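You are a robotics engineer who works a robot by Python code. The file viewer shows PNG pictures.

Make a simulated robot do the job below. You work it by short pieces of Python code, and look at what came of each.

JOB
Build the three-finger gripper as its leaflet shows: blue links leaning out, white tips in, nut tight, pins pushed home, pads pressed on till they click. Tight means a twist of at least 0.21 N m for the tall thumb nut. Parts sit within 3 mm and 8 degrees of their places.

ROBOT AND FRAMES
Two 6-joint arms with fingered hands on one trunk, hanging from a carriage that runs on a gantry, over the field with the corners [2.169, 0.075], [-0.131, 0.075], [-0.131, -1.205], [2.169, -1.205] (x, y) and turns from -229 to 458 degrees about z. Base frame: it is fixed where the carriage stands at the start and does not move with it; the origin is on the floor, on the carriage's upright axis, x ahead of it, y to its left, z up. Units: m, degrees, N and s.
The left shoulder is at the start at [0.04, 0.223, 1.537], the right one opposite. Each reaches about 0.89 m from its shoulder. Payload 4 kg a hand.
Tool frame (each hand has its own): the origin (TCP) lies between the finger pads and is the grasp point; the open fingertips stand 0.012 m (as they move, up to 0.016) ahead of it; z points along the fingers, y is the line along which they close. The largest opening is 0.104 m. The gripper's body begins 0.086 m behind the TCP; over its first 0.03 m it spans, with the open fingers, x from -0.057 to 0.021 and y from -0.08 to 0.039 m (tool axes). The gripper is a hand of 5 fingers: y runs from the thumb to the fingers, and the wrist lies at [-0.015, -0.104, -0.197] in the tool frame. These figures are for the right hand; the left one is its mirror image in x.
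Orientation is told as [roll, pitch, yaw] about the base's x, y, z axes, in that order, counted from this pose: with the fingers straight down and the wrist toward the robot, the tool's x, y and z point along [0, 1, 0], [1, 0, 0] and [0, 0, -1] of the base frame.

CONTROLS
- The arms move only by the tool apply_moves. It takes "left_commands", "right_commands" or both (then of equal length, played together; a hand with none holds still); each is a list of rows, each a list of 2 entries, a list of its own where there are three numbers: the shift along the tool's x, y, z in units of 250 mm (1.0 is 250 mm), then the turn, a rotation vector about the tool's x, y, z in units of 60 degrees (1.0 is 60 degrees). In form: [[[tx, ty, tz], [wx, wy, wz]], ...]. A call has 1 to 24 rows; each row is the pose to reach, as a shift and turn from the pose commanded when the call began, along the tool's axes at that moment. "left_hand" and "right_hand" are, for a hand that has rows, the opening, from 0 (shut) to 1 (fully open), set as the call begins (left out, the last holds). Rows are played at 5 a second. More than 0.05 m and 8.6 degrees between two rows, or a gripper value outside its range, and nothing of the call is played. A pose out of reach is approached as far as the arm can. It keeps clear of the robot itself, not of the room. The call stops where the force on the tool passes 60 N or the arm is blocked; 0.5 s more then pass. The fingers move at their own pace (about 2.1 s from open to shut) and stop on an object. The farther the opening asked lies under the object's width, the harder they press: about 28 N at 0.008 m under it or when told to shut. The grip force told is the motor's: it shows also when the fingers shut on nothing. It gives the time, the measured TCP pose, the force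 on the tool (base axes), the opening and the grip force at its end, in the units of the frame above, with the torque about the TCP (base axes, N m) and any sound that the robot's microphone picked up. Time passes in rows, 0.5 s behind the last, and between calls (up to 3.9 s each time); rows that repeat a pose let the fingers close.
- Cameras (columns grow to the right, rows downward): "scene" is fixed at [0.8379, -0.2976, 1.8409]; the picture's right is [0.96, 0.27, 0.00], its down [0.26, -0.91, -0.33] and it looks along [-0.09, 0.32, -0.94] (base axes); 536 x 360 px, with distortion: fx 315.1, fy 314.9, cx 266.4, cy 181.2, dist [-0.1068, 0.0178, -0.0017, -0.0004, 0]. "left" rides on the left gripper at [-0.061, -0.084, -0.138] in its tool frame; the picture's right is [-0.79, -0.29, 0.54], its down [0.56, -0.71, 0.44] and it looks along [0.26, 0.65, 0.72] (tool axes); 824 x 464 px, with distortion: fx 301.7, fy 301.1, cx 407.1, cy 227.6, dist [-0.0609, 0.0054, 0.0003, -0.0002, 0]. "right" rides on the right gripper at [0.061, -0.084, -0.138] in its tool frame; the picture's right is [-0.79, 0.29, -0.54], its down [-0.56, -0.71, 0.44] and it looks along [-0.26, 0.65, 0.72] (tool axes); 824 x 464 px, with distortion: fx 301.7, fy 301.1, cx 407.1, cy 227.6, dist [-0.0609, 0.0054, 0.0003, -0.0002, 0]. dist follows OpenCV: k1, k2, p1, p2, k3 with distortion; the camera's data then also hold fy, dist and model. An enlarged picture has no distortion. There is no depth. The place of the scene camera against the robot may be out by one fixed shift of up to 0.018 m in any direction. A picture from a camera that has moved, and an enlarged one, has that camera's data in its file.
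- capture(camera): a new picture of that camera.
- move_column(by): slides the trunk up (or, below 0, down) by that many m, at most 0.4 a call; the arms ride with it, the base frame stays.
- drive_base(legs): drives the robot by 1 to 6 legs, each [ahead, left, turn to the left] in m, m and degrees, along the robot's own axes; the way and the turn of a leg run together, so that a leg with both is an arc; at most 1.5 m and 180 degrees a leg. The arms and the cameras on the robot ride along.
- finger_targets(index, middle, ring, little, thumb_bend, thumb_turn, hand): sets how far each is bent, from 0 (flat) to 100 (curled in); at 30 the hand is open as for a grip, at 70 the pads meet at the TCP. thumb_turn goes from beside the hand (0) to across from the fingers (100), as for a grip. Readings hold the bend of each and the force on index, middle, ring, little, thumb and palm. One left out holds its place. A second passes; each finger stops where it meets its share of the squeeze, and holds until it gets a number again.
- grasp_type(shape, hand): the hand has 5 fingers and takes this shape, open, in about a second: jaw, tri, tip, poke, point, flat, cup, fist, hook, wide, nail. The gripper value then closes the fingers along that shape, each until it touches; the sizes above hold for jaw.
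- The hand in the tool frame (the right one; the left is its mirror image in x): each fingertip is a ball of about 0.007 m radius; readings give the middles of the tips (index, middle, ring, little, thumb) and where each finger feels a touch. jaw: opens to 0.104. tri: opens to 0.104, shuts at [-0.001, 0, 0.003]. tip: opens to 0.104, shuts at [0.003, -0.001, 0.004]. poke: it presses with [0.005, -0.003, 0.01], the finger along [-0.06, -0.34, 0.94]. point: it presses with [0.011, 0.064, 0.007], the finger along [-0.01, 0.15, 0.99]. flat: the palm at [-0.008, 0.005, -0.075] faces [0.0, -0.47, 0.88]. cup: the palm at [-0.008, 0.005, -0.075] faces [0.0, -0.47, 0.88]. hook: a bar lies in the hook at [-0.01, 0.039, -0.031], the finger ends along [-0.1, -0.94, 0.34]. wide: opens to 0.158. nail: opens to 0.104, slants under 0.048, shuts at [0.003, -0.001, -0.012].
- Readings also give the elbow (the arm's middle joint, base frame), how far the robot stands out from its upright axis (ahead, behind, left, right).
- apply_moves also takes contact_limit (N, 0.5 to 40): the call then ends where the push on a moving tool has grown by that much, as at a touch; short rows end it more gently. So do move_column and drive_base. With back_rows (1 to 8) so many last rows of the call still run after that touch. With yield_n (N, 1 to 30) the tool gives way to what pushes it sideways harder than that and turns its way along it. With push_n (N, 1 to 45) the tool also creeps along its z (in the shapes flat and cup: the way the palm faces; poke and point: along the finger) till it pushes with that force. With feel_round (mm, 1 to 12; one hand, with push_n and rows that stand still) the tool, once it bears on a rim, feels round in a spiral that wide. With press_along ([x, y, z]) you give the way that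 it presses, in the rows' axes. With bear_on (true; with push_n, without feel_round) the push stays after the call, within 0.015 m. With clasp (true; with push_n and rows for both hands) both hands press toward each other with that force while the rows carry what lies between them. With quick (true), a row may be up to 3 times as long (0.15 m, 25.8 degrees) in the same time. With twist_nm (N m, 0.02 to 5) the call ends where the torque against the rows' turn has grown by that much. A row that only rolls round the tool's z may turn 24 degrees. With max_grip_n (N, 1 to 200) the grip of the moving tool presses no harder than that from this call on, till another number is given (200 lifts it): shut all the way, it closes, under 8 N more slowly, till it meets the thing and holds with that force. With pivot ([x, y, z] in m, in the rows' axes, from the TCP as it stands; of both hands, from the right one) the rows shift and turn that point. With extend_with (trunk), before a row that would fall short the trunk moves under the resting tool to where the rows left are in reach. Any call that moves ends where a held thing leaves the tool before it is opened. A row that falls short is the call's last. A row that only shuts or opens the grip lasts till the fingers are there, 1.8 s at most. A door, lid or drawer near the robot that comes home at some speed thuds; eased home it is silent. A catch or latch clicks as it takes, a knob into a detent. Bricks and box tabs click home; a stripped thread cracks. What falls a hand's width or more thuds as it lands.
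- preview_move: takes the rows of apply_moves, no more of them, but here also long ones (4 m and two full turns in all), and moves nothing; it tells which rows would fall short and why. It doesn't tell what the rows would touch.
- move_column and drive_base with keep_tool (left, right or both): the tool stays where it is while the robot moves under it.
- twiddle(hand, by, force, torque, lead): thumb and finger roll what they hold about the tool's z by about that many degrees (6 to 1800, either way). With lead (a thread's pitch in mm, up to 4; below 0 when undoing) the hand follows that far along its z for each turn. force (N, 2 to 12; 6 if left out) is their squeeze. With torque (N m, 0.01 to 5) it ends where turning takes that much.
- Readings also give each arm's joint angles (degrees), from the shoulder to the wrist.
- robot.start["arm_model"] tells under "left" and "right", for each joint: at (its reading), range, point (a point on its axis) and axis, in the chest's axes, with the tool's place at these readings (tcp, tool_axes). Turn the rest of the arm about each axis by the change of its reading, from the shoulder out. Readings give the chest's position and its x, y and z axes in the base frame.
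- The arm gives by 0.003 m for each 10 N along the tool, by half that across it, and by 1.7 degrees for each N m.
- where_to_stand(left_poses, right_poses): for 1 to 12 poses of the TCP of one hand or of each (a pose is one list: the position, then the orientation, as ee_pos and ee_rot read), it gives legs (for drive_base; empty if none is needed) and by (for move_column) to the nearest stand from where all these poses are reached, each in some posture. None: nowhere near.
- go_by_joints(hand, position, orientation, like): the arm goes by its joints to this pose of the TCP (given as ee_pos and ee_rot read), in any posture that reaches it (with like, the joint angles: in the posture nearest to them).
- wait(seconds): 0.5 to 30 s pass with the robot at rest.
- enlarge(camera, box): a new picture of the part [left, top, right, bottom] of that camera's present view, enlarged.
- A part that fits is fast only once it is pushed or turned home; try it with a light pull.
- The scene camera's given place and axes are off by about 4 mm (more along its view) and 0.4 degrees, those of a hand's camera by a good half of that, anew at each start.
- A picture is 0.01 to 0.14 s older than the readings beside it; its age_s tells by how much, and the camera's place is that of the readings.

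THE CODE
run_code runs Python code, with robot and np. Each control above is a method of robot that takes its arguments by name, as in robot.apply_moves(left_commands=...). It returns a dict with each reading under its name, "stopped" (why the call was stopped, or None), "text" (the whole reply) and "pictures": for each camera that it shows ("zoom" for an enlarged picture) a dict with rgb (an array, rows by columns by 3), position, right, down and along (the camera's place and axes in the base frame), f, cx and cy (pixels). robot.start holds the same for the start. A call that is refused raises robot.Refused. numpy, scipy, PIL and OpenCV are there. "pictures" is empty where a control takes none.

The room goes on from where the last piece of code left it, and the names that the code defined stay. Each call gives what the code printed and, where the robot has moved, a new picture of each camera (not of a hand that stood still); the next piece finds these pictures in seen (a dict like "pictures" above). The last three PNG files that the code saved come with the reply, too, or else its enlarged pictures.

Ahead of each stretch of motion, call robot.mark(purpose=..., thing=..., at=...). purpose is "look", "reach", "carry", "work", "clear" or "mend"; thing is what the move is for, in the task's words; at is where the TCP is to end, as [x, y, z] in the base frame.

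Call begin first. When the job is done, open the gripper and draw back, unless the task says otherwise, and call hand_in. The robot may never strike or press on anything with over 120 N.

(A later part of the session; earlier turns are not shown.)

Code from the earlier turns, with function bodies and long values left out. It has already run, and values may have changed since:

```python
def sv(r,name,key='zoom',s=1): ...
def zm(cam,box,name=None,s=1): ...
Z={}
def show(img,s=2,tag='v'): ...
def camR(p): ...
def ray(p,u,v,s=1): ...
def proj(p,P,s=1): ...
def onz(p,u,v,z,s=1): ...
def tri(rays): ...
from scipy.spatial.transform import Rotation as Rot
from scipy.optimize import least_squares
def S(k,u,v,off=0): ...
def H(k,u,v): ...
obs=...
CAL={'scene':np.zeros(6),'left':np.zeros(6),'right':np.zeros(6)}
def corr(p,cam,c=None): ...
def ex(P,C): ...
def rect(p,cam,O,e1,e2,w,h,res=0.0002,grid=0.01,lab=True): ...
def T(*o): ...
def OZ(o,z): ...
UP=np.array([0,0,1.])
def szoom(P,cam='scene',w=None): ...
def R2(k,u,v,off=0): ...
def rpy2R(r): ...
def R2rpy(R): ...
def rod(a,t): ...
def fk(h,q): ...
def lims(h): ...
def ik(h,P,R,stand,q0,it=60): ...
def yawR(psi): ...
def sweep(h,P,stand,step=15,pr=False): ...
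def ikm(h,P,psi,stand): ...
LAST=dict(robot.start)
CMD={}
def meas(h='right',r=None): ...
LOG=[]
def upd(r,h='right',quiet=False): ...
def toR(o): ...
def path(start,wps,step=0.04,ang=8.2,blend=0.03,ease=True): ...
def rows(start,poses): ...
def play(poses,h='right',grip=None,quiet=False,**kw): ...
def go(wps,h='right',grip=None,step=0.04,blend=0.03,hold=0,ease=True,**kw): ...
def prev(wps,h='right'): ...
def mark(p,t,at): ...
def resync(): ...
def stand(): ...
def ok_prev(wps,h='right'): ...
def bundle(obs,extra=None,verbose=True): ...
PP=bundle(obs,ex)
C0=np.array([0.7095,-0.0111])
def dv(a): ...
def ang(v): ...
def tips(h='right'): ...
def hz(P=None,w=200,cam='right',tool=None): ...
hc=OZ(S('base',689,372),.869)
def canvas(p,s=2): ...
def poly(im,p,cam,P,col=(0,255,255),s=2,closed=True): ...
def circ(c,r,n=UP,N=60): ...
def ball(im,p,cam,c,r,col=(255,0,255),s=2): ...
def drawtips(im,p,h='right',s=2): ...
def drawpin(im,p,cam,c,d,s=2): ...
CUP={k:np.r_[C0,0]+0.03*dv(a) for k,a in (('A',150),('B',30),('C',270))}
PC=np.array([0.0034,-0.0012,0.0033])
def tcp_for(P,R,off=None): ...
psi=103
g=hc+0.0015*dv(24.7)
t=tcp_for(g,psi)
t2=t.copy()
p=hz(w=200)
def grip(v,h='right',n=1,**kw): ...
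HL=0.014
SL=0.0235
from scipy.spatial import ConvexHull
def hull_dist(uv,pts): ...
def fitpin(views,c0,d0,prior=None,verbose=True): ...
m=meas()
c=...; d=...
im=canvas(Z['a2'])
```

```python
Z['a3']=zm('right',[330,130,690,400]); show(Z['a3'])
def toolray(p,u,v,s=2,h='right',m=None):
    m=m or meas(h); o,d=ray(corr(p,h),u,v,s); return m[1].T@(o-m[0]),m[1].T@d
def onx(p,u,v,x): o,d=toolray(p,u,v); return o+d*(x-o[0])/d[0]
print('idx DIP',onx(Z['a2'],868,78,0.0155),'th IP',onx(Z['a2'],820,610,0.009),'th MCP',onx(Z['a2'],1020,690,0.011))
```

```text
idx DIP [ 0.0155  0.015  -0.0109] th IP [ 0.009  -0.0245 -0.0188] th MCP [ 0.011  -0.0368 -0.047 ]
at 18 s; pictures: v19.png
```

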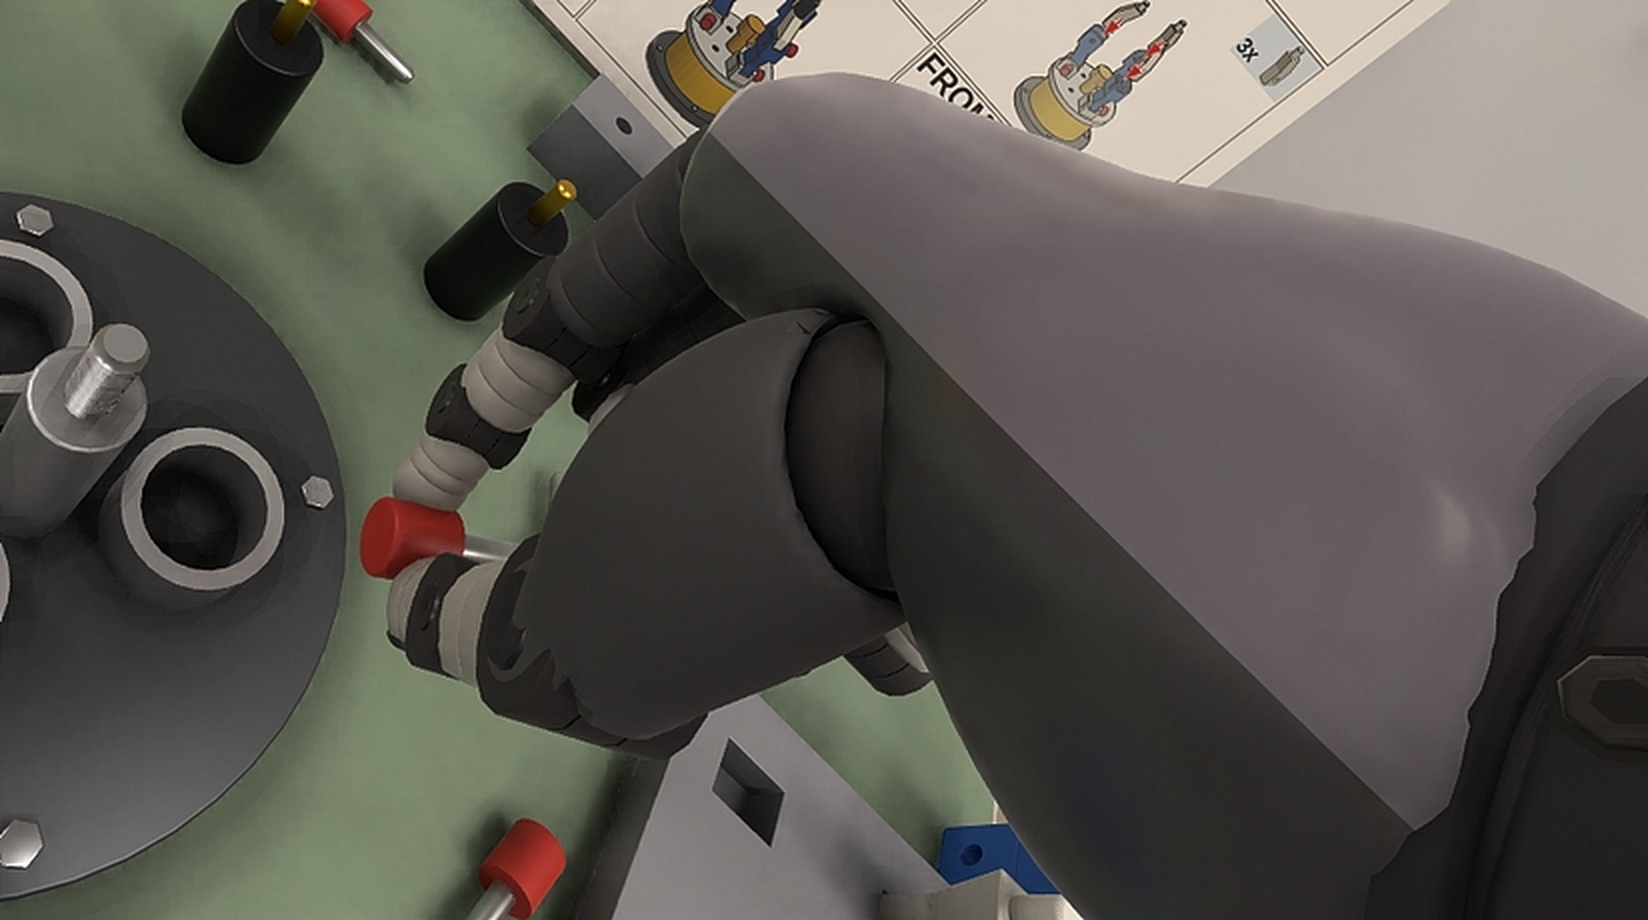

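```python
print('idx PIP',onx(Z['a3'],530,300,0.018))
def chain(pts,n=4):
    out=[]
    for (a,ra),(b,rb) in zip(pts[:-1],pts[1:]):
        for t in np.linspace(0,1,n+1)[:-1]: out.append([*(np.array(a)*(1-t)+np.array(b)*t),ra*(1-t)+rb*t])
    out.append([*pts[-1][0],pts[-1][1]]); return out
def hand_spheres(gap=0.008,shape='tip'):
    e=(gap-0.0065)/2; S_={}
    S_['index']=chain([((.006+.1*e,.0092+e,.004),.007),((.0075+.1*e,.016+.9*e,-.011),.0092),((.0095,.023+.6*e,-.033),.0105),((.012,.021,-.072),.0125)])
    S_['thumb']=chain([((-.001,-.011-e,.003),.0078),((-.001,-.0245-.8*e,-.0185),.0105),((-.001,-.037-.5*e,-.047),.0135),((0,-.036-.25*e,-.068),.018),((-.002,-.034,-.095),.019)])
    cur=[]
    for i,(x,dz) in enumerate(((-.010,0),(-.028,-.005),(-.046,-.013))):
        if shape=='tip' or (shape=='tri' and i>0): cur+=chain([((x,-.006,-.047+dz*.7),.007),((x,-.002,-.028+dz),.009),((x,.02,-.03+dz),.0105),((x-.002*i,.021,-.072+dz*.6),.0125)],3)
        else: S_['f%d'%i]=chain([((x,.0092+e,.004+dz),.007),((x,.016+.9*e,-.011+dz),.0092),((x,.023+.6*e,-.033+dz),.0105),((x-.002*i,.021,-.072+dz*.6),.0125)])
    if cur: S_['curled']=cur
    S_['palm']=[[x,.018-.6*t,-.085-.8*t,.018] for x in (.004,-.018,-.04) for t in (0,.02,.04,.06)]+[[x,-.035,-.11,.025] for x in (-.005,-.03)]
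    S_['wrist']=[[-.015,-.05,-.126,.034],[-.015,-.068,-.15,.041],[-.015,-.104,-.197,.062]]
    S_['cam']=[[.063,-.089,-.144,.024],[.035,-.078,-.148,.012]]
    return {k:np.array(v) for k,v in S_.items()}
p=Z['a3']; im=canvas(p); m=meas()
for k,v in hand_spheres(0.0065).items():
    if k in('cam','wrist'): continue
    for s in v[::2]: ball(im,p,'right',m[0]+m[1]@s[:3],s[3],col={'index':(255,0,255),'thumb':(0,255,0),'curled':(255,255,0)}.get(k,(0,255,255)))
show(im,1)
```

```text
idx PIP [ 0.018   0.0204 -0.0368]
at 18 s; pictures: v20.png
```

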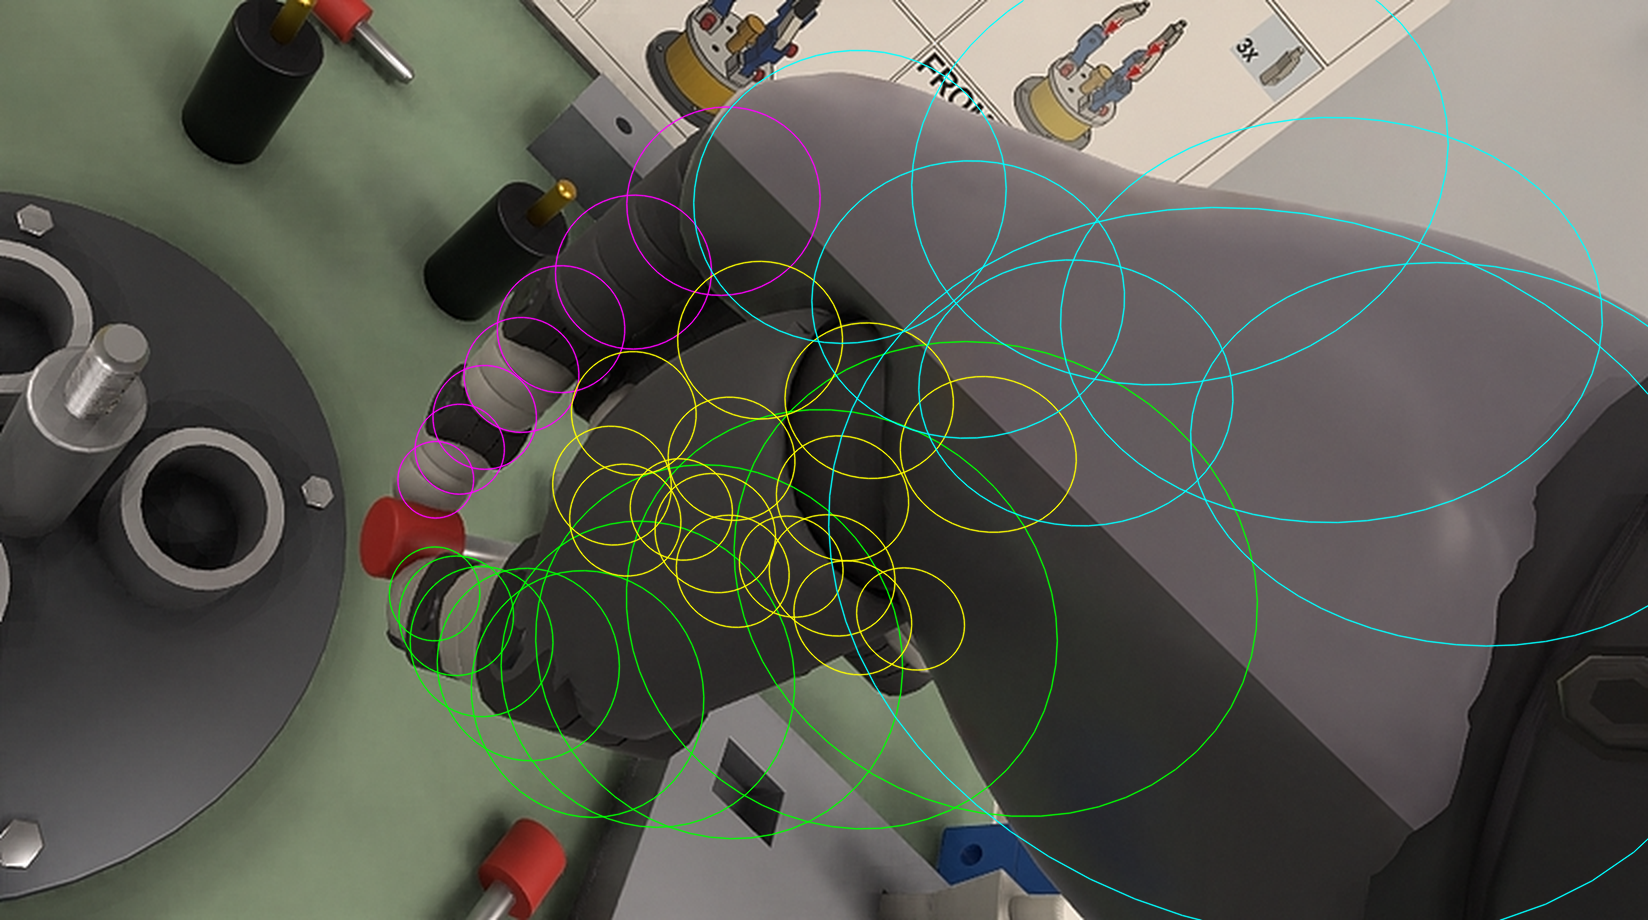

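```python
_hs=hand_spheres
def hand_spheres(gap=0.008,shape='tip'):
    S_=_hs(gap,shape); e=(gap-0.0065)/2
    S_['thumb']=np.array(chain([((-.001,-.011-e,.003),.0078),((-.001,-.023-.8*e,-.018),.010),((0,-.033-.5*e,-.044),.0125),((.002,-.027-.25*e,-.065),.0145),((.003,-.018,-.085),.0145)]))
    return S_
SC={}
def cyl(c,r,z0,z1): return ('c',np.array(c[:2],float),r,z0,z1)
def box(c,a,l,w,z0,z1): return ('b',np.array(c[:2],float),a,l,w,z0,z1)
def sdf(o,P):
    if o[0]=='c':
        q=np.c_[np.linalg.norm(P[:,:2]-o[1],axis=1)-o[2],np.abs(P[:,2]-(o[3]+o[4])/2)-(o[4]-o[3])/2]
    elif o[0]=='b':
        d=P[:,:2]-o[1]; u=dv(o[2])[:2]; t=dv(o[2]+90)[:2]
        q=np.c_[np.abs(d@u)-o[3]/2,np.abs(d@t)-o[4]/2,np.abs(P[:,2]-(o[5]+o[6])/2)-(o[6]-o[5])/2]
    else:
        d=P-np.array([0.709,0.331,0.983]); u=np.array([0,.5,.866]); n=np.array([0,-.866,.5])
        q=np.c_[np.abs(d[:,0])-.212,np.abs(d@u)-.152,np.abs(d@n+.05)-.05]
    return np.linalg.norm(np.maximum(q,0),axis=1)+np.minimum(q.max(1),0)
def add_link(n,foot,a,z0):
    f=np.r_[foot[:2],0]
    SC[n]=[box(f,a,.02,.014,z0,z0+.025),box(f+.004*dv(a),a,.026,.014,z0+.025,z0+.048),box(f+.008*dv(a)+.001*dv(a-90),a,.027,.026,z0+.048,z0+.074)]
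def add_pin(n,c,a): SC[n]=[box(c,a,.014,.014,c[2]-.007,c[2]+.007),box(np.array(c)+.019*dv(a),a,.024,.005,c[2]-.0025,c[2]+.0025)]
def add_motor(n,c,z0): SC[n]=[cyl(c,.012,z0,z0+.04),cyl(c,.003,z0,z0+.055)]
SC['table']=[box([0.3,0.16],0,1.39,.59,.8,.85)]; SC['leaflet']=[('l',)]; SC['wall']=[box([0.5,0.57],0,3,.2,0,2.5)]
SC['nbr']=[box([0.15,0.33],0,.24,.15,.85,1.11),box([0.25,0.08],0,.25,.3,.85,.93)]
SC['base']=[cyl(C0,.068,.85,.862),cyl(C0,.009,.86,.908),cyl(C0,.004,.9,.927)]+[cyl(c,.016,.86,.878) for c in CUP.values()]
for k in ('M1','M2','M3'): add_motor(k,PP[k],.85)
SC['ring']=[cyl([0.5004,0.1037],.051,.85,.896)]
SC['plate']=[cyl(PP['pc'],.06,.85,.858)]+[box(PP['pc']+.044*dv(a),a,.027,.027,.858,.881) for a in (92.2,212.2,332.2)]
SC['nut']=[cyl([0.8376,0.1558],.013,.85,.89)]
SC['holder']=[box([0.8495,0.2087],0,.236,.028,.85,.876)]; SC['rack']=[box([0.912,-0.0112],0,.105,.178,.85,.866)]
for i,y in enumerate((0.0537,-0.0112,-0.076)): SC['tip%d'%(i+1)]=[box([0.941,y],0,.028,.014,.86,.903),cyl([0.9345,y],.005,.86,.916)]
add_link('link1',[0.7827,-0.087],74.4,.85); add_link('link2',[0.784,0.168],74,.85); add_link('link3',[0.978,0.096],267,.85)
for n,c in (('pad1',[0.605,0.176]),('pad2',[0.880,0.097]),('pad3',[0.429,-0.068])): SC[n]=[cyl(c,.009,.85,.874)]
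for n,c,a in (('pa',[.8154,.065,.857],117),('pb',[.8408,.0035,.857],256),('pd',[.6596,.1652,.857],1),('pe',[.4268,.2416,.857],25),('pf',[.9857,.2026,.857],123.5)): add_pin(n,np.array(c),a)
def clear(poses,gap=0.008,shape='tip',skip=(),top=4,load=None,h='right'):
    HS=hand_spheres(gap,shape)
    if load is not None: HS['load']=np.array(load)
    out={}
    dense=[]
    for a,b in zip(poses[:-1],poses[1:]):
        for t in (0,.33,.67): dense.append((a[0]*(1-t)+b[0]*t,a[1] if t<.5 else b[1]))
    dense.append(poses[-1])
    for k,v in HS.items():
        vv=v[:,:3]*([1,1,1] if h=='right' else [-1,1,1])
        W=np.vstack([p+vv@toR(R).T for p,R in dense]); rr=np.tile(v[:,3],len(dense))
        for n,os_ in SC.items():
            if n in skip: continue
            d=np.min([sdf(o,W) for o in os_],axis=0)-rr; i=d.argmin()
            if n not in out or d[i]<out[n][0]: out[n]=(d[i],k,i//len(v)//3)
    return ', '.join(f'{n}:{v[0]*1000:.0f}({v[1]}@{v[2]})' for n,v in sorted(out.items(),key=lambda kv:kv[1][0])[:top])
def check(wps,gap=0.008,shape='tip',skip=(),start=None,blend=0.03,load=None,step=0.04):
    ps=[start or CMD['right']]+path(start or CMD['right'],wps,blend=blend,step=step)
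    print(len(ps)-1,'rows;',clear(ps,gap,shape,skip,load=load),';',ok_prev(wps) if start is None else '')
PINOFF=np.array([0.0053,-0.0035,0.0052])
spot=np.array([0.622,-0.09,0.857]); psi=203
t=tcp_for(spot,psi,PINOFF)
w=[([0.765,0.01,0.965],115),(t+[0.02,0.02,0.10],185),(t+[0,0,0.035],psi),(t+[0,0,0.006],psi)]
check(w,load=[[.005,-.003,.005,.008],[-.022,.008,.005,.004]])
```

```text
14 rows; table:5(load@14), plate:15(curled@14), base:26(load@5), link1:41(thumb@0) ; every row is in reach
at 18 s; pictures: scene
```

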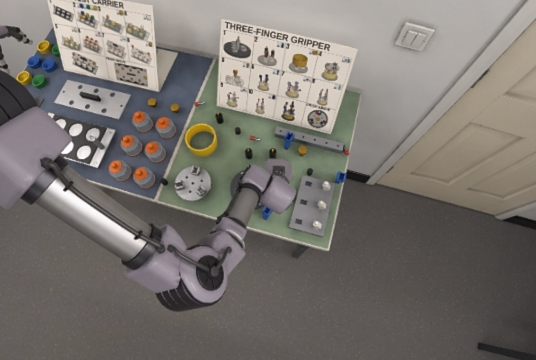

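```python
spot=np.array([0.616,-0.099,0.857]); t=tcp_for(spot,psi,PINOFF)
w=[([0.765,0.01,0.965],115),(t+[0.02,0.02,0.10],185),(t+[0,0,0.035],psi),(t+[0,0,0.006],psi)]
check(w)
mark('carry','pin lying on the base',t)
r=go(w)
if not r['stopped']:
    go([(t-[0,0,0.004],psi)],step=0.0012,ease=False,contact_limit=1.5)
    print(tips(),[l for l in LOG[-1].split('\n') if 'touch' in l])
    p=hz(w=240); show(p)
```

```text
14 rows; table:7(index@14), plate:15(curled@14), base:26(index@4), link1:41(thumb@0) ; every row is in reach
t=21.4 pos [0.6123, -0.093, 0.8666] rot [-0.1, -0.2, -156.8] F [0.0, 0.7, -0.4] M [-0.03, -0.02, -0.01] gap 0.0065 grip 14.2 ff [12.8, 0.1, 0.1, 0.0, 12.8, 0.0] | stop: None | right joints allow a turn about the tool's z of: [110.0, -50.0]
t=23.3 pos [0.6109, -0.0924, 0.863] rot [0.0, 0.1, -157.1] F [0.6, 0.3, 1.2] M [0.02, 0.0, 0.03] gap 0.0065 grip 13.6 ff [12.8, 0.0, 0.0, 0.0, 12.9, 0.0] | stop: stopped in row 7 (right hand): the force on the tool changed by as much as was asked; the commanded pose now lies on the row's line, as far along as the tool got | right joints allow a turn about the tool's z of: [110.0, -50.0] / stopped in row 7 (right hand): the force on the tool changed by as much as was asked; the commanded pose now lies on the row's line, as far along as the tool got
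  ended 5.7 mm from aim
(array([0.0057, 0.0092, 0.0039]), array([-0.0006, -0.0119,  0.0031])) ['right_touch: [[0.0052, 0.0062, 0.0045], -, -, -, [0.0007, -0.0074, 0.0038]]']
at 23 s; pictures: scene, right, v21.png
```

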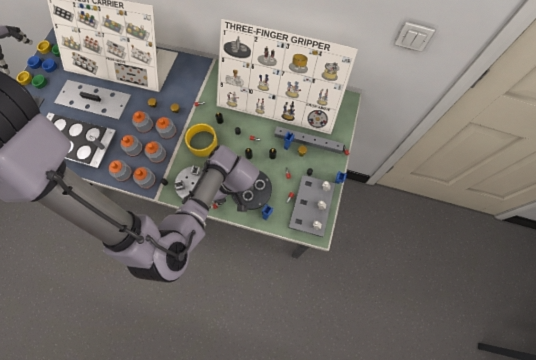

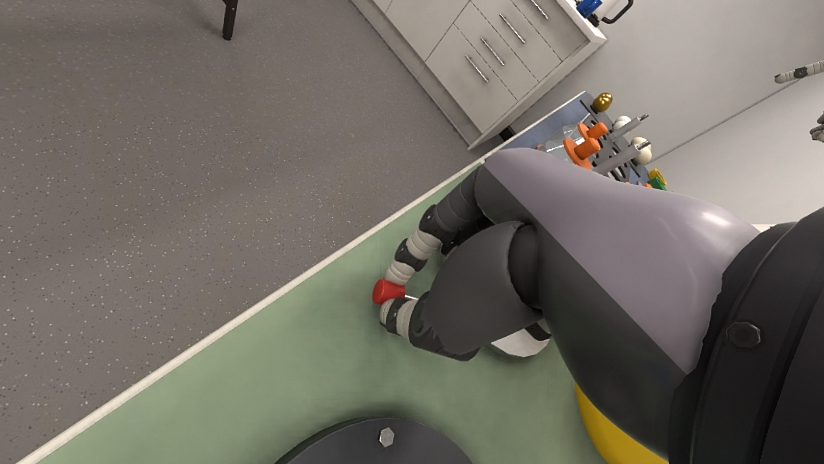

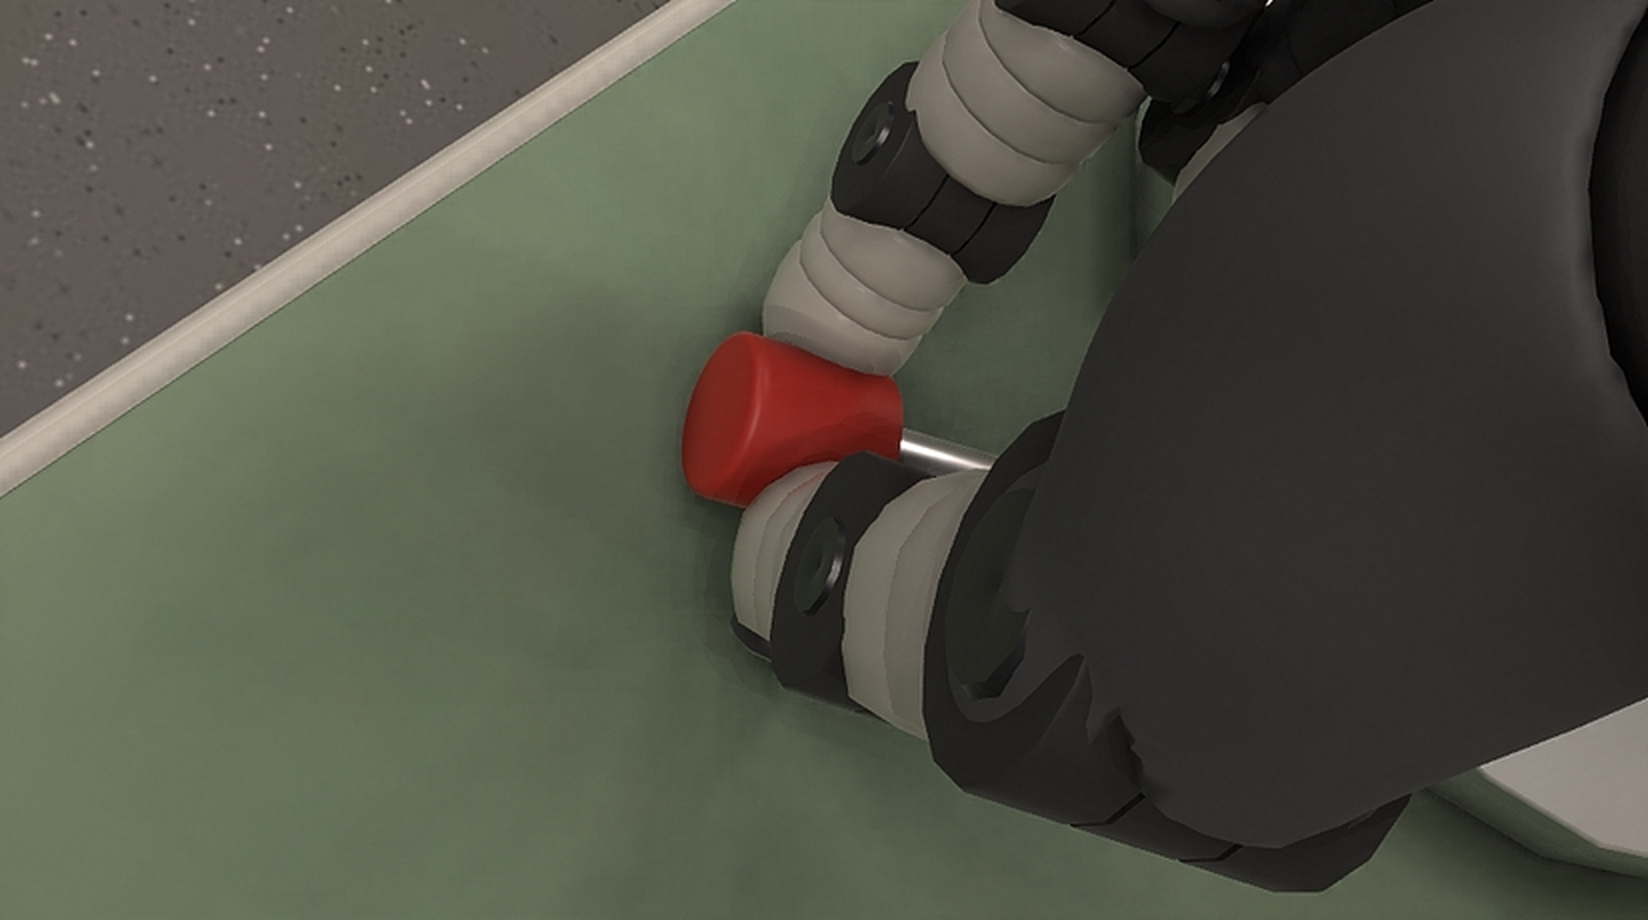

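```python
c=CMD['right'][0]
mark('clear','pin lying on the base',c+[0,0,0.09])
grip(0.25)
go([(c+[0,0,0.04],psi),([0.625,-0.03,0.955],207)],step=0.03)
mark('reach','motor',[PP['M1'][0],PP['M1'][1],0.882])
upd(robot.grasp_type(shape='tri',hand='right'))
TC=np.array([-0.001,-0.001,0.003])
t=tcp_for([*PP['M1'][:2],0.922],210,TC)
w=[(t+[-0.005,-0.02,0.025],210),(t,210)]
check(w,gap=0.06,shape='tri')
go(w,grip=0.42,step=0.025,hold=1); print(LAST['right_fingertips'])
def drawmotor(im,p,cam,c,z0,s=2):
    for z,r in ((0,.012),(.04,.012),(.04,.003),(.055,.003)): poly(im,p,cam,circ([c[0],c[1],z0+z],r),s=s)
p=hz(w=300,tool=[0,0,0.03]); im=canvas(p); drawmotor(im,p,'right',PP['M1'],.85); show(im,1)
Z['pc_s']=szoom(spot); show(Z['pc_s'])
```

```text
t=24.8 pos [0.6107, -0.0923, 0.8628] rot [0.0, 0.1, -157.1] F [0.1, 0.1, 0.1] M [0.03, 0.02, 0.03] gap 0.0254 grip 0.1 ff [0.0, 0.1, 0.0, 0.0, 0.1, 0.1] | stop: None | right joints allow a turn about the tool's z of: [110.0, -50.0]
t=26.5 pos [0.6257, -0.0308, 0.9566] rot [0.0, 0.2, -153.1] F [0.4, 0.6, -0.6] M [0.0, 0.03, 0.0] gap 0.0258 grip 0.1 ff [0.0, 0.0, 0.0, 0.0, 0.0, 0.1] | stop: None | right joints allow a turn about the tool's z of: [260.0, -30.0]
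t=27.4 pos [0.6259, -0.0307, 0.9563] rot [-0.1, 0.2, -153.1] F [0.2, 0.0, -0.2] M [0.02, -0.02, 0.01] gap 0.0944 grip 0.0 ff [0.1, 0.1, 0.0, 0.0, 0.0, 0.0] | stop: None | 
5 rows; M1:30(thumb@5), M2:37(thumb@5), base:43(thumb@1), table:64(index@5) ; every row is in reach
t=30.1 pos [0.6682, 0.0979, 0.9253] rot [0.0, -0.1, -150.0] F [0.5, -0.4, -0.1] M [0.02, -0.03, 0.0] gap 0.0442 grip 0.2 ff [0.0, 0.0, 0.0, 0.1, 0.0, 0.0] | stop: None | right joints allow a turn about the tool's z of: [300.0, -40.0]
[[0.0082, 0.029, 0.0039], [-0.0099, 0.0288, 0.003], [-0.0252, -0.0067, -0.055], [-0.0414, -0.0096, -0.062], [0.0, -0.0283, 0.0033]]
at 30 s; pictures: scene, right, v22.png, v23.png
```

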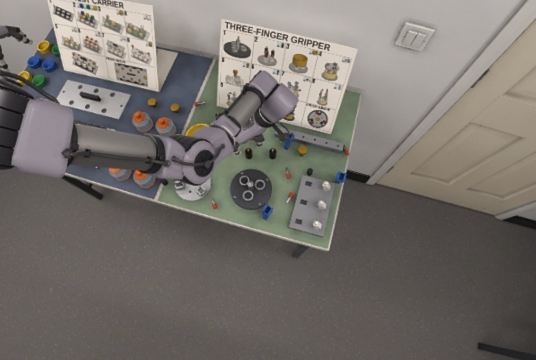

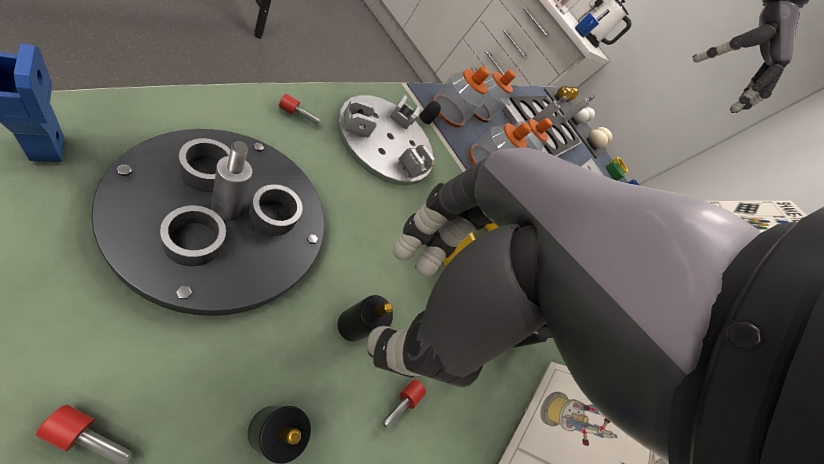

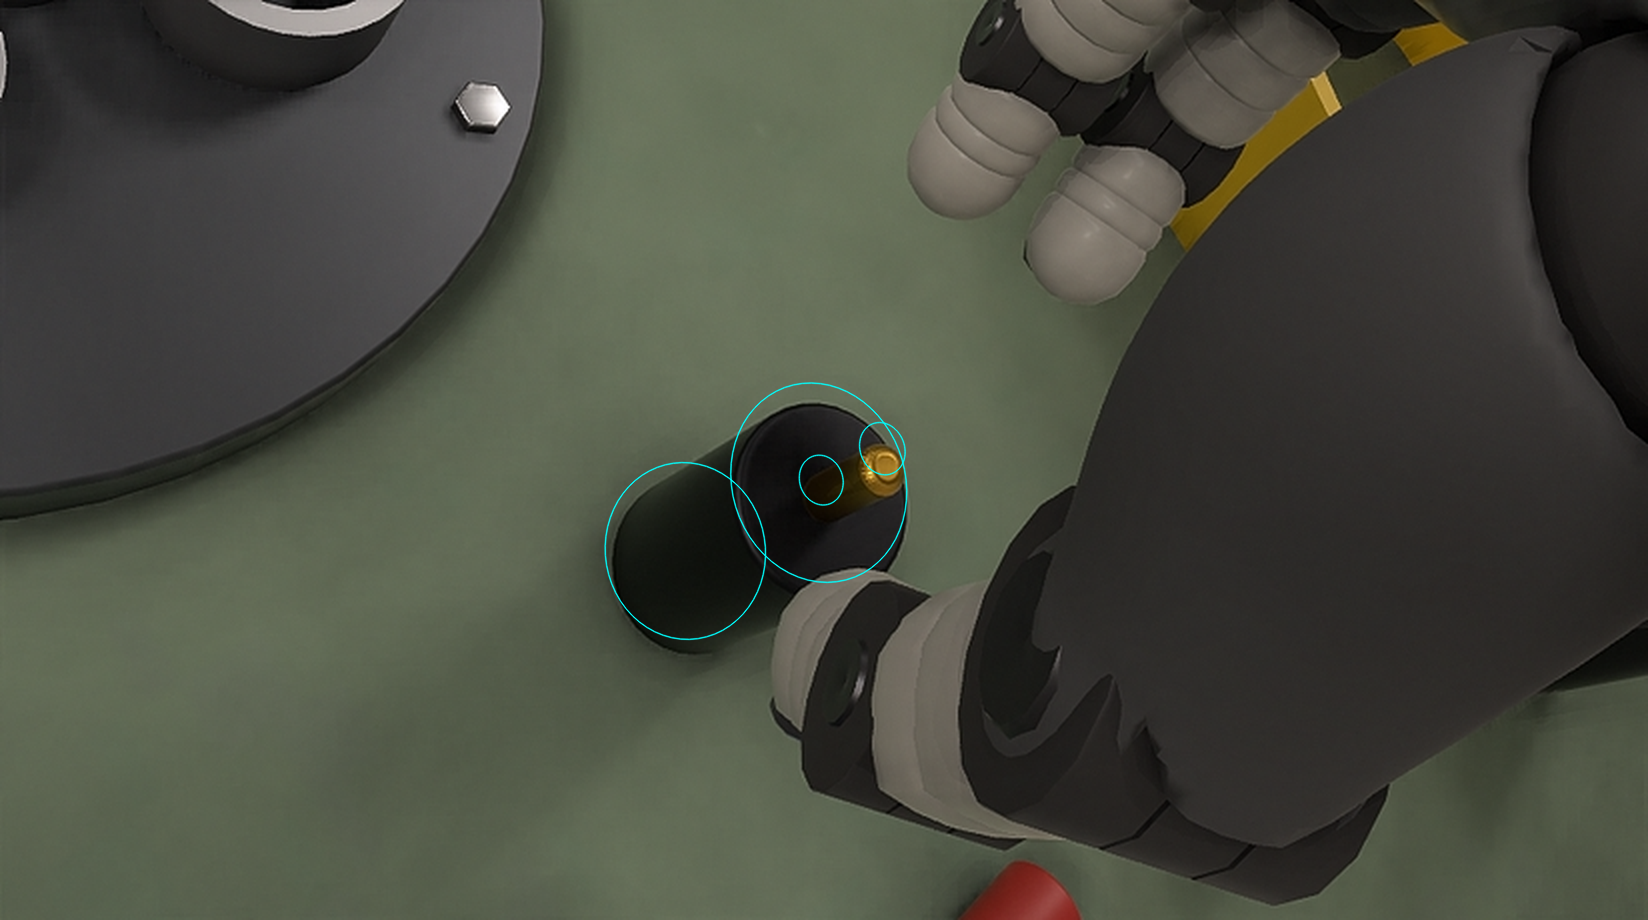

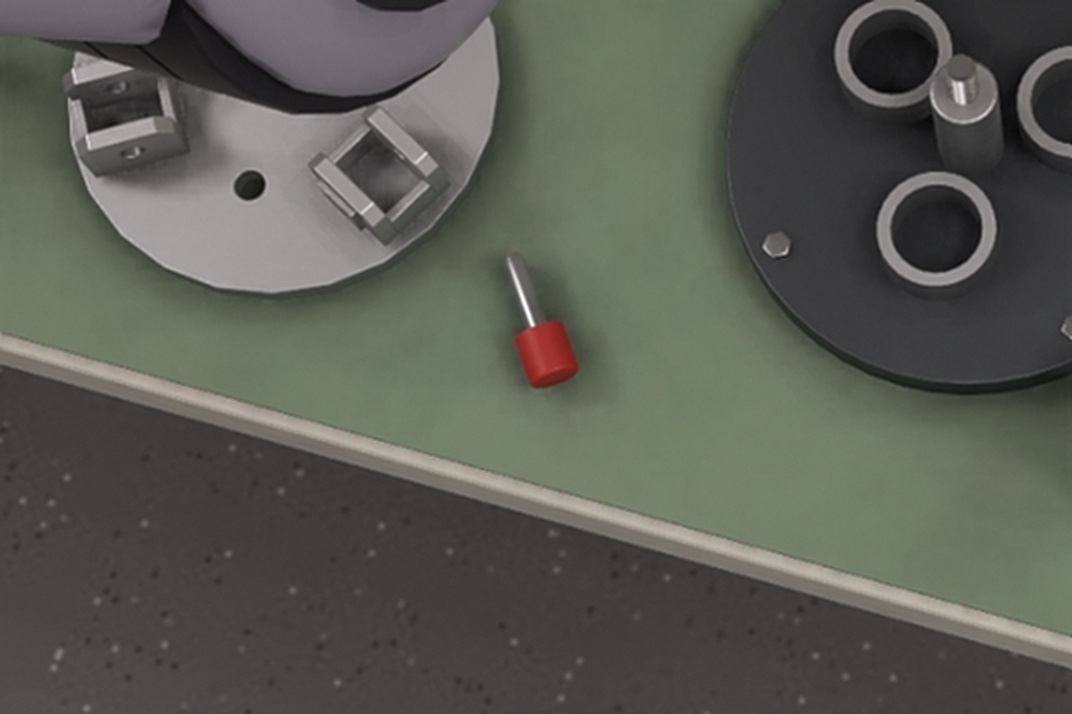

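```python
Z['r3_m']=p
Z['r3_base']=zm('right',[70,120,350,320]); p=Z['r3_base']; im=canvas(p)
for k in 'ABCD': poly(im,p,'right',circ(PP[k],.0035))
poly(im,p,'right',circ(PP['stud'],.003)); show(im,1)
add_pin('pc',OZ((Z['pc_s'],273,177,'scene'),.857),ang(OZ((Z['pc_s'],256,128,'scene'),.857)-OZ((Z['pc_s'],273,177,'scene'),.857))); print(SC['pc'][0],CMD['right'][0])
```

```text
('b', array([ 0.6152, -0.0989]), np.float64(127.22395687653835), 0.014, 0.014, np.float64(0.85), np.float64(0.864)) [0.6683 0.0989 0.925 ]
at 30 s; pictures: v24.png
```

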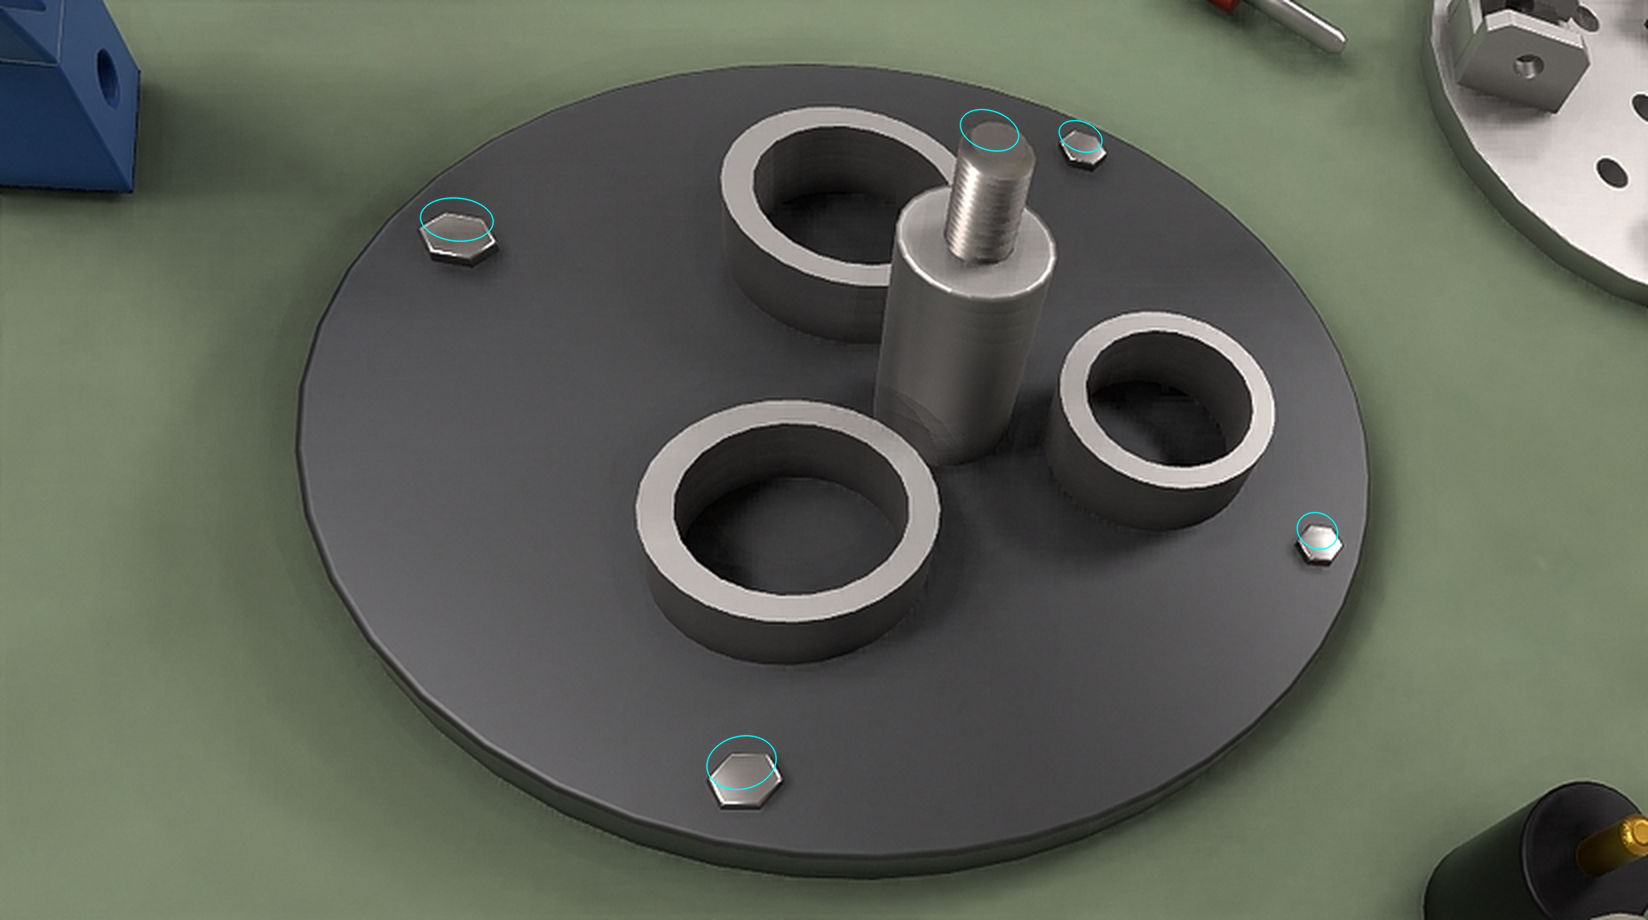

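```python
for k,uv in (('A',(1319,541)),('B',(745,779)),('C',(457,235)),('D',(1082,146)),('stud',(995,139)),('post',(977,241)),('cupA',(1167,399))): obs[k].append(H('r3_base',*uv))
obs['M1'].append(H('r3_m',885,463)); obs['A'].append(H('r3_m',482,105))
obs['B'].append(H('a1',788,346)); obs['B'].append(H('a2',541,320)); obs['stud'].append(H('a3',123,345)); obs['M2'].append(H('a3',566,188))
obs['cupB']=[S('base',601,354),H('l_base',548,568),H('r3_base',789,510),H('a1',560,320),H('a2',250,362)]
import inspect
src='''
def bundle(obs,extra=None,verbose=True):
    names=list(obs); cams=['scene','left','right']
    key=lambda p,c:(c,)+tuple(np.round(p['position'],4))
    poses=sorted({key(p,c) for k in names for p,u,v,c in obs[k] if c!='scene'}); pi={k:i for i,k in enumerate(poses)}
    P0=np.array([tri([ray(corr(p,c),u,v) for p,u,v,c in obs[k]])[0] for k in names])
    pre=[]
    for j,k in enumerate(names):
        for p,u,v,c in obs[k]:
            o,d=ray(p,u,v); R=camR(p); pre.append((j,cams.index(c),pi.get(key(p,c),-1),o,R,R.T@d))
    jj,cc,ii,oo,RR,dd=[np.array(a) for a in zip(*pre)]
    n0=18+6*len(poses)
    def res(x):
        C=x[:18].reshape(3,6); J=np.vstack([x[18:n0].reshape(-1,6),np.zeros(6)]); P=x[n0:].reshape(-1,3)
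        RC=Rot.from_rotvec(C[:,3:]).as_matrix(); RJ=Rot.from_rotvec(J[:,3:]).as_matrix()
        o2=oo+np.einsum('nij,nj->ni',RR,C[cc,:3])+J[ii,:3]; d=np.einsum('nij,nj->ni',RJ[ii]@RR@RC[cc],dd)
        e=P[jj]-o2; r=list(((e-d*(e*d).sum(1)[:,None])/0.00025).ravel())
        r+=list(C[0,:3]/0.011)+list(C[0,3:]/np.radians(.4))
        for c in (1,2): r+=list(C[c,:3]/0.002)+list(C[c,3:]/np.radians(.25))
        r+=list((J[:,:3]/0.0007).ravel())+list((J[:,3:]/np.radians(.08)).ravel())
        if extra: r+=extra(dict(zip(names,P)),C)
        return np.array(r)
    s=least_squares(res,np.r_[CAL['scene'],CAL['left'],CAL['right'],np.zeros(6*len(poses)),P0.ravel()],x_scale=0.001)
    for i,c in enumerate(cams): CAL[c]=s.x[6*i:6*i+6]
    P=dict(zip(names,s.x[n0:].reshape(-1,3)))
    if verbose:
        for c in cams: print(c,CAL[c][:3]*1000,np.degrees(CAL[c][3:]))
        for k,j in zip(poses,s.x[18:n0].reshape(-1,6)): print(k[0],np.round(k[1:],3),np.round(j[:3]*1000,2),np.round(np.degrees(j[3:]),2))
        print({k:np.round(v,4).tolist() for k,v in P.items()})
    return P
'''
exec(src); PP=bundle(obs,ex)
print('cam offset in tool', (meas()[1].T@camR(Z['r3_base'])@CAL['right'][:3])*1000)
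```

```text
scene [0.1731 6.076  8.0692] [-0.2918  0.2988  0.0952]
left [-0.5327  0.1435  1.4494] [0.1553 0.0429 0.2955]
right [-0.2259 -0.9641  1.0646] [ 0.0695 -0.1534  0.0351]
left [0.462 0.24  1.265] [-0.11  0.33  0.03] [ 0.05  0.06 -0.04]
left [ 0.729 -0.081  1.052] [0.22 0.19 0.09] [ 0.03 -0.02  0.07]
left [ 0.743 -0.092  1.052] [-0.26  0.09 -0.03] [-0.    0.01  0.  ]
right [ 0.517 -0.106  1.119] [-0.41  0.06  0.27] [ 0.02  0.01 -0.01]
right [ 0.629 -0.032  1.18 ] [ 0.64  0.11 -0.58] [-0.03 -0.05  0.05]
right [0.772 0.087 1.062] [-0.09 -0.78  0.26] [-0.06  0.01 -0.03]
{'A': [0.6675, 0.0318, 0.8634], 'B': [0.7523, 0.0317, 0.8634], 'C': [0.7518, -0.0533, 0.8633], 'D': [0.6672, -0.0531, 0.8632], 'stud': [0.7098, -0.0109, 0.9271], 'M1': [0.6691, 0.1006, 0.9044], 'M2': [0.7459, 0.122, 0.9045], 'h1a': [0.8952, 0.061, 0.8659], 'h1b': [0.8955, 0.0464, 0.8658], 'h1c': [0.8748, 0.0461, 0.8655], 'h1d': [0.8752, 0.0608, 0.8654], 'pc': [0.5201, -0.0449, 0.8576], 'p1': [0.4936, -0.0308, 0.8576], 'p2': [0.5455, -0.029, 0.8577], 'p3': [0.5212, -0.0748, 0.8576], 'tip2': [0.9345, -0.0114, 0.9151], 'tip3': [0.9343, -0.0762, 0.9152], 'rackc': [0.8598, 0.0777, 0.866], 'M3': [0.5317, 0.2027, 0.9043], 'lc': [0.5006, 0.2572, 0.8556], 'post': [0.7097, -0.0108, 0.9074], 'cupA': [0.6838, 0.0042, 0.8769], 'cupB': [0.7359, 0.004, 0.877]}
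cam offset in tool [0.443  1.3031 0.4687]
at 30 s; pictures: none, as the robot has not moved
```

```python
def H(k,u,v): return ((Z[k] if isinstance(k,str) else k),(u+.5)/2-.5,(v+.5)/2-.5,'left' if isinstance(k,str) and k.startswith('l_') else 'right')
ids=[id(Z[k]) for k in ('a1','a2','a3')]
for k in obs: obs[k]=[(p,u,v,'right' if id(p) in ids else c) for p,u,v,c in obs[k]]
PP=bundle(obs,ex)
print('cam offset in tool', (meas()[1].T@camR(Z['r3_base'])@CAL['right'][:3])*1000)
```

```text
scene [1.164  5.8374 7.1072] [-0.2712  0.2373 -0.1069]
left [-0.8188  0.2409 -0.1994] [-0.0811 -0.014   0.2573]
right [ 0.4651 -0.81    1.113 ] [ 0.1884 -0.2678 -0.1137]
left [0.462 0.24  1.265] [-0.01  0.09  0.06] [ 0.02  0.01 -0.01]
right [ 0.517 -0.106  1.119] [-0.39  0.17  0.29] [ 0.02  0.03 -0.01]
right [ 0.629 -0.032  1.18 ] [ 0.08  0.11 -0.55] [-0.03 -0.02  0.05]
right [ 0.729 -0.081  1.052] [0.44 0.11 0.07] [ 0.03 -0.01  0.03]
right [ 0.743 -0.092  1.052] [ 0.02  0.06 -0.05] [-0.  0. -0.]
right [0.772 0.087 1.062] [-0.16 -0.53  0.22] [-0.05  0.01 -0.03]
{'A': [0.6671, 0.0321, 0.8633], 'B': [0.752, 0.0323, 0.8633], 'C': [0.7519, -0.0528, 0.8633], 'D': [0.6671, -0.0529, 0.8632], 'stud': [0.7096, -0.0105, 0.9272], 'M1': [0.6685, 0.1009, 0.9045], 'M2': [0.7452, 0.1226, 0.9045], 'h1a': [0.895, 0.0622, 0.8657], 'h1b': [0.8954, 0.0476, 0.8656], 'h1c': [0.8746, 0.0472, 0.8654], 'h1d': [0.8749, 0.0619, 0.8652], 'pc': [0.5198, -0.0453, 0.8576], 'p1': [0.4932, -0.0313, 0.8576], 'p2': [0.5452, -0.0293, 0.8577], 'p3': [0.521, -0.0752, 0.8577], 'tip2': [0.9346, -0.0101, 0.9149], 'tip3': [0.9346, -0.075, 0.915], 'rackc': [0.8595, 0.0788, 0.8658], 'M3': [0.5305, 0.2027, 0.9043], 'lc': [0.499, 0.2574, 0.8553], 'post': [0.7096, -0.0104, 0.9075], 'cupA': [0.6835, 0.0046, 0.8769], 'cupB': [0.7358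, 0.0045, 0.8769]}
cam offset in tool [-0.2002  1.4258  0.1955]
at 30 s; pictures: none, as the robot has not moved
```

```python
C0=np.array([0.7095,-0.0103]); CUP={k:np.r_[C0,0]+0.03*dv(a) for k,a in (('A',150),('B',30),('C',270))}
SC['base']=[cyl(C0,.068,.85,.862),cyl(C0,.009,.86,.908),cyl(C0,.004,.9,.927)]+[cyl(c,.016,.86,.878) for c in CUP.values()]
def touch(): return [l for l in LOG[-1].split('\n') if 'touch' in l]
TC=np.array([-0.0006,-0.0005,0.003])
t=tcp_for([*PP['M1'][:2],0.878],210,TC)
mark('reach','motor',t); go([(t,210)],step=0.02)
grip(0.0,max_grip_n=12); print(LAST['right_fingertips'],touch())
del SC['M1']
t2=tcp_for(CUP['A']+0.912*UP,222,TC)
MLOAD=[[0,0,z,.012] for z in (0,.01,.019)]
w=[(t+[0,0,0.05],210),(t2+[0,0.01,0.02],222),(t2,222)]
check(w,gap=0.024,shape='tri',load=MLOAD,blend=0.02)
print(clear([(t2,yawR(222)),(t2-[0,0,.022],yawR(222))],0.036,'tri'))
mark('carry','motor',t2-[0,0,.022]); go(w,step=0.025,blend=0.02)
p=Z['b1']=hz(w=260,tool=[0,0,0.02]); im=canvas(p); m=meas(); q=m[0]+m[1]@TC
drawmotor(im,p,'right',q,q[2]-0.028)
for r_ in (.0125,.016): poly(im,p,'right',circ(CUP['A']+0.877*UP,r_),(255,0,255))
show(im,1)
```

```text
t=31.3 pos [0.6684, 0.1008, 0.8819] rot [-0.1, -0.1, -150.0] F [0.3, -0.3, 0.3] M [0.01, 0.01, 0.01] gap 0.0442 grip 0.0 ff [0.1, 0.1, 0.0, 0.0, 0.0, 0.0] | stop: None | right joints allow a turn about the tool's z of: [300.0, -10.0]
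t=33.4 pos [0.6676, 0.0994, 0.8819] rot [0.0, 0.0, -150.0] F [0.4, -0.8, -0.4] M [-0.01, 0.01, 0.01] gap 0.0172 grip 12.2 ff [5.4, 5.7, 0.1, 0.0, 11.0, 0.0] | stop: None | right joints allow a turn about the tool's z of: [300.0, -10.0]
[[0.0068, 0.0146, 0.0041], [-0.0096, 0.0142, 0.0046], [-0.0259, -0.0076, -0.0608], [-0.0416, -0.0095, -0.0653], [0.0001, -0.0172, 0.0032]] ['right_touch: [[0.004, 0.0116, 0.0046], [-0.0083, 0.0098, 0.0032], -, -, [-0.0009, -0.0118, 0.0031]]']
5 rows; table:0(load@0), base:6(load@5), M2:30(thumb@0), pd:45(thumb@0) ; every row is in reach
base:7(thumb@1), table:32(index@1), M2:81(thumb@1), plate:83(f0@1)
t=35.5 pos [0.6827, 0.0029, 0.9166] rot [-0.1, -0.1, -137.9] F [-0.3, -0.1, -1.5] M [-0.03, 0.04, -0.02] gap 0.0173 grip 12.2 ff [5.5, 5.7, 0.1, 0.0, 10.8, 0.1] | stop: None | right joints allow a turn about the tool's z of: [300.0, -30.0]
at 36 s; pictures: scene, right, v25.png
```

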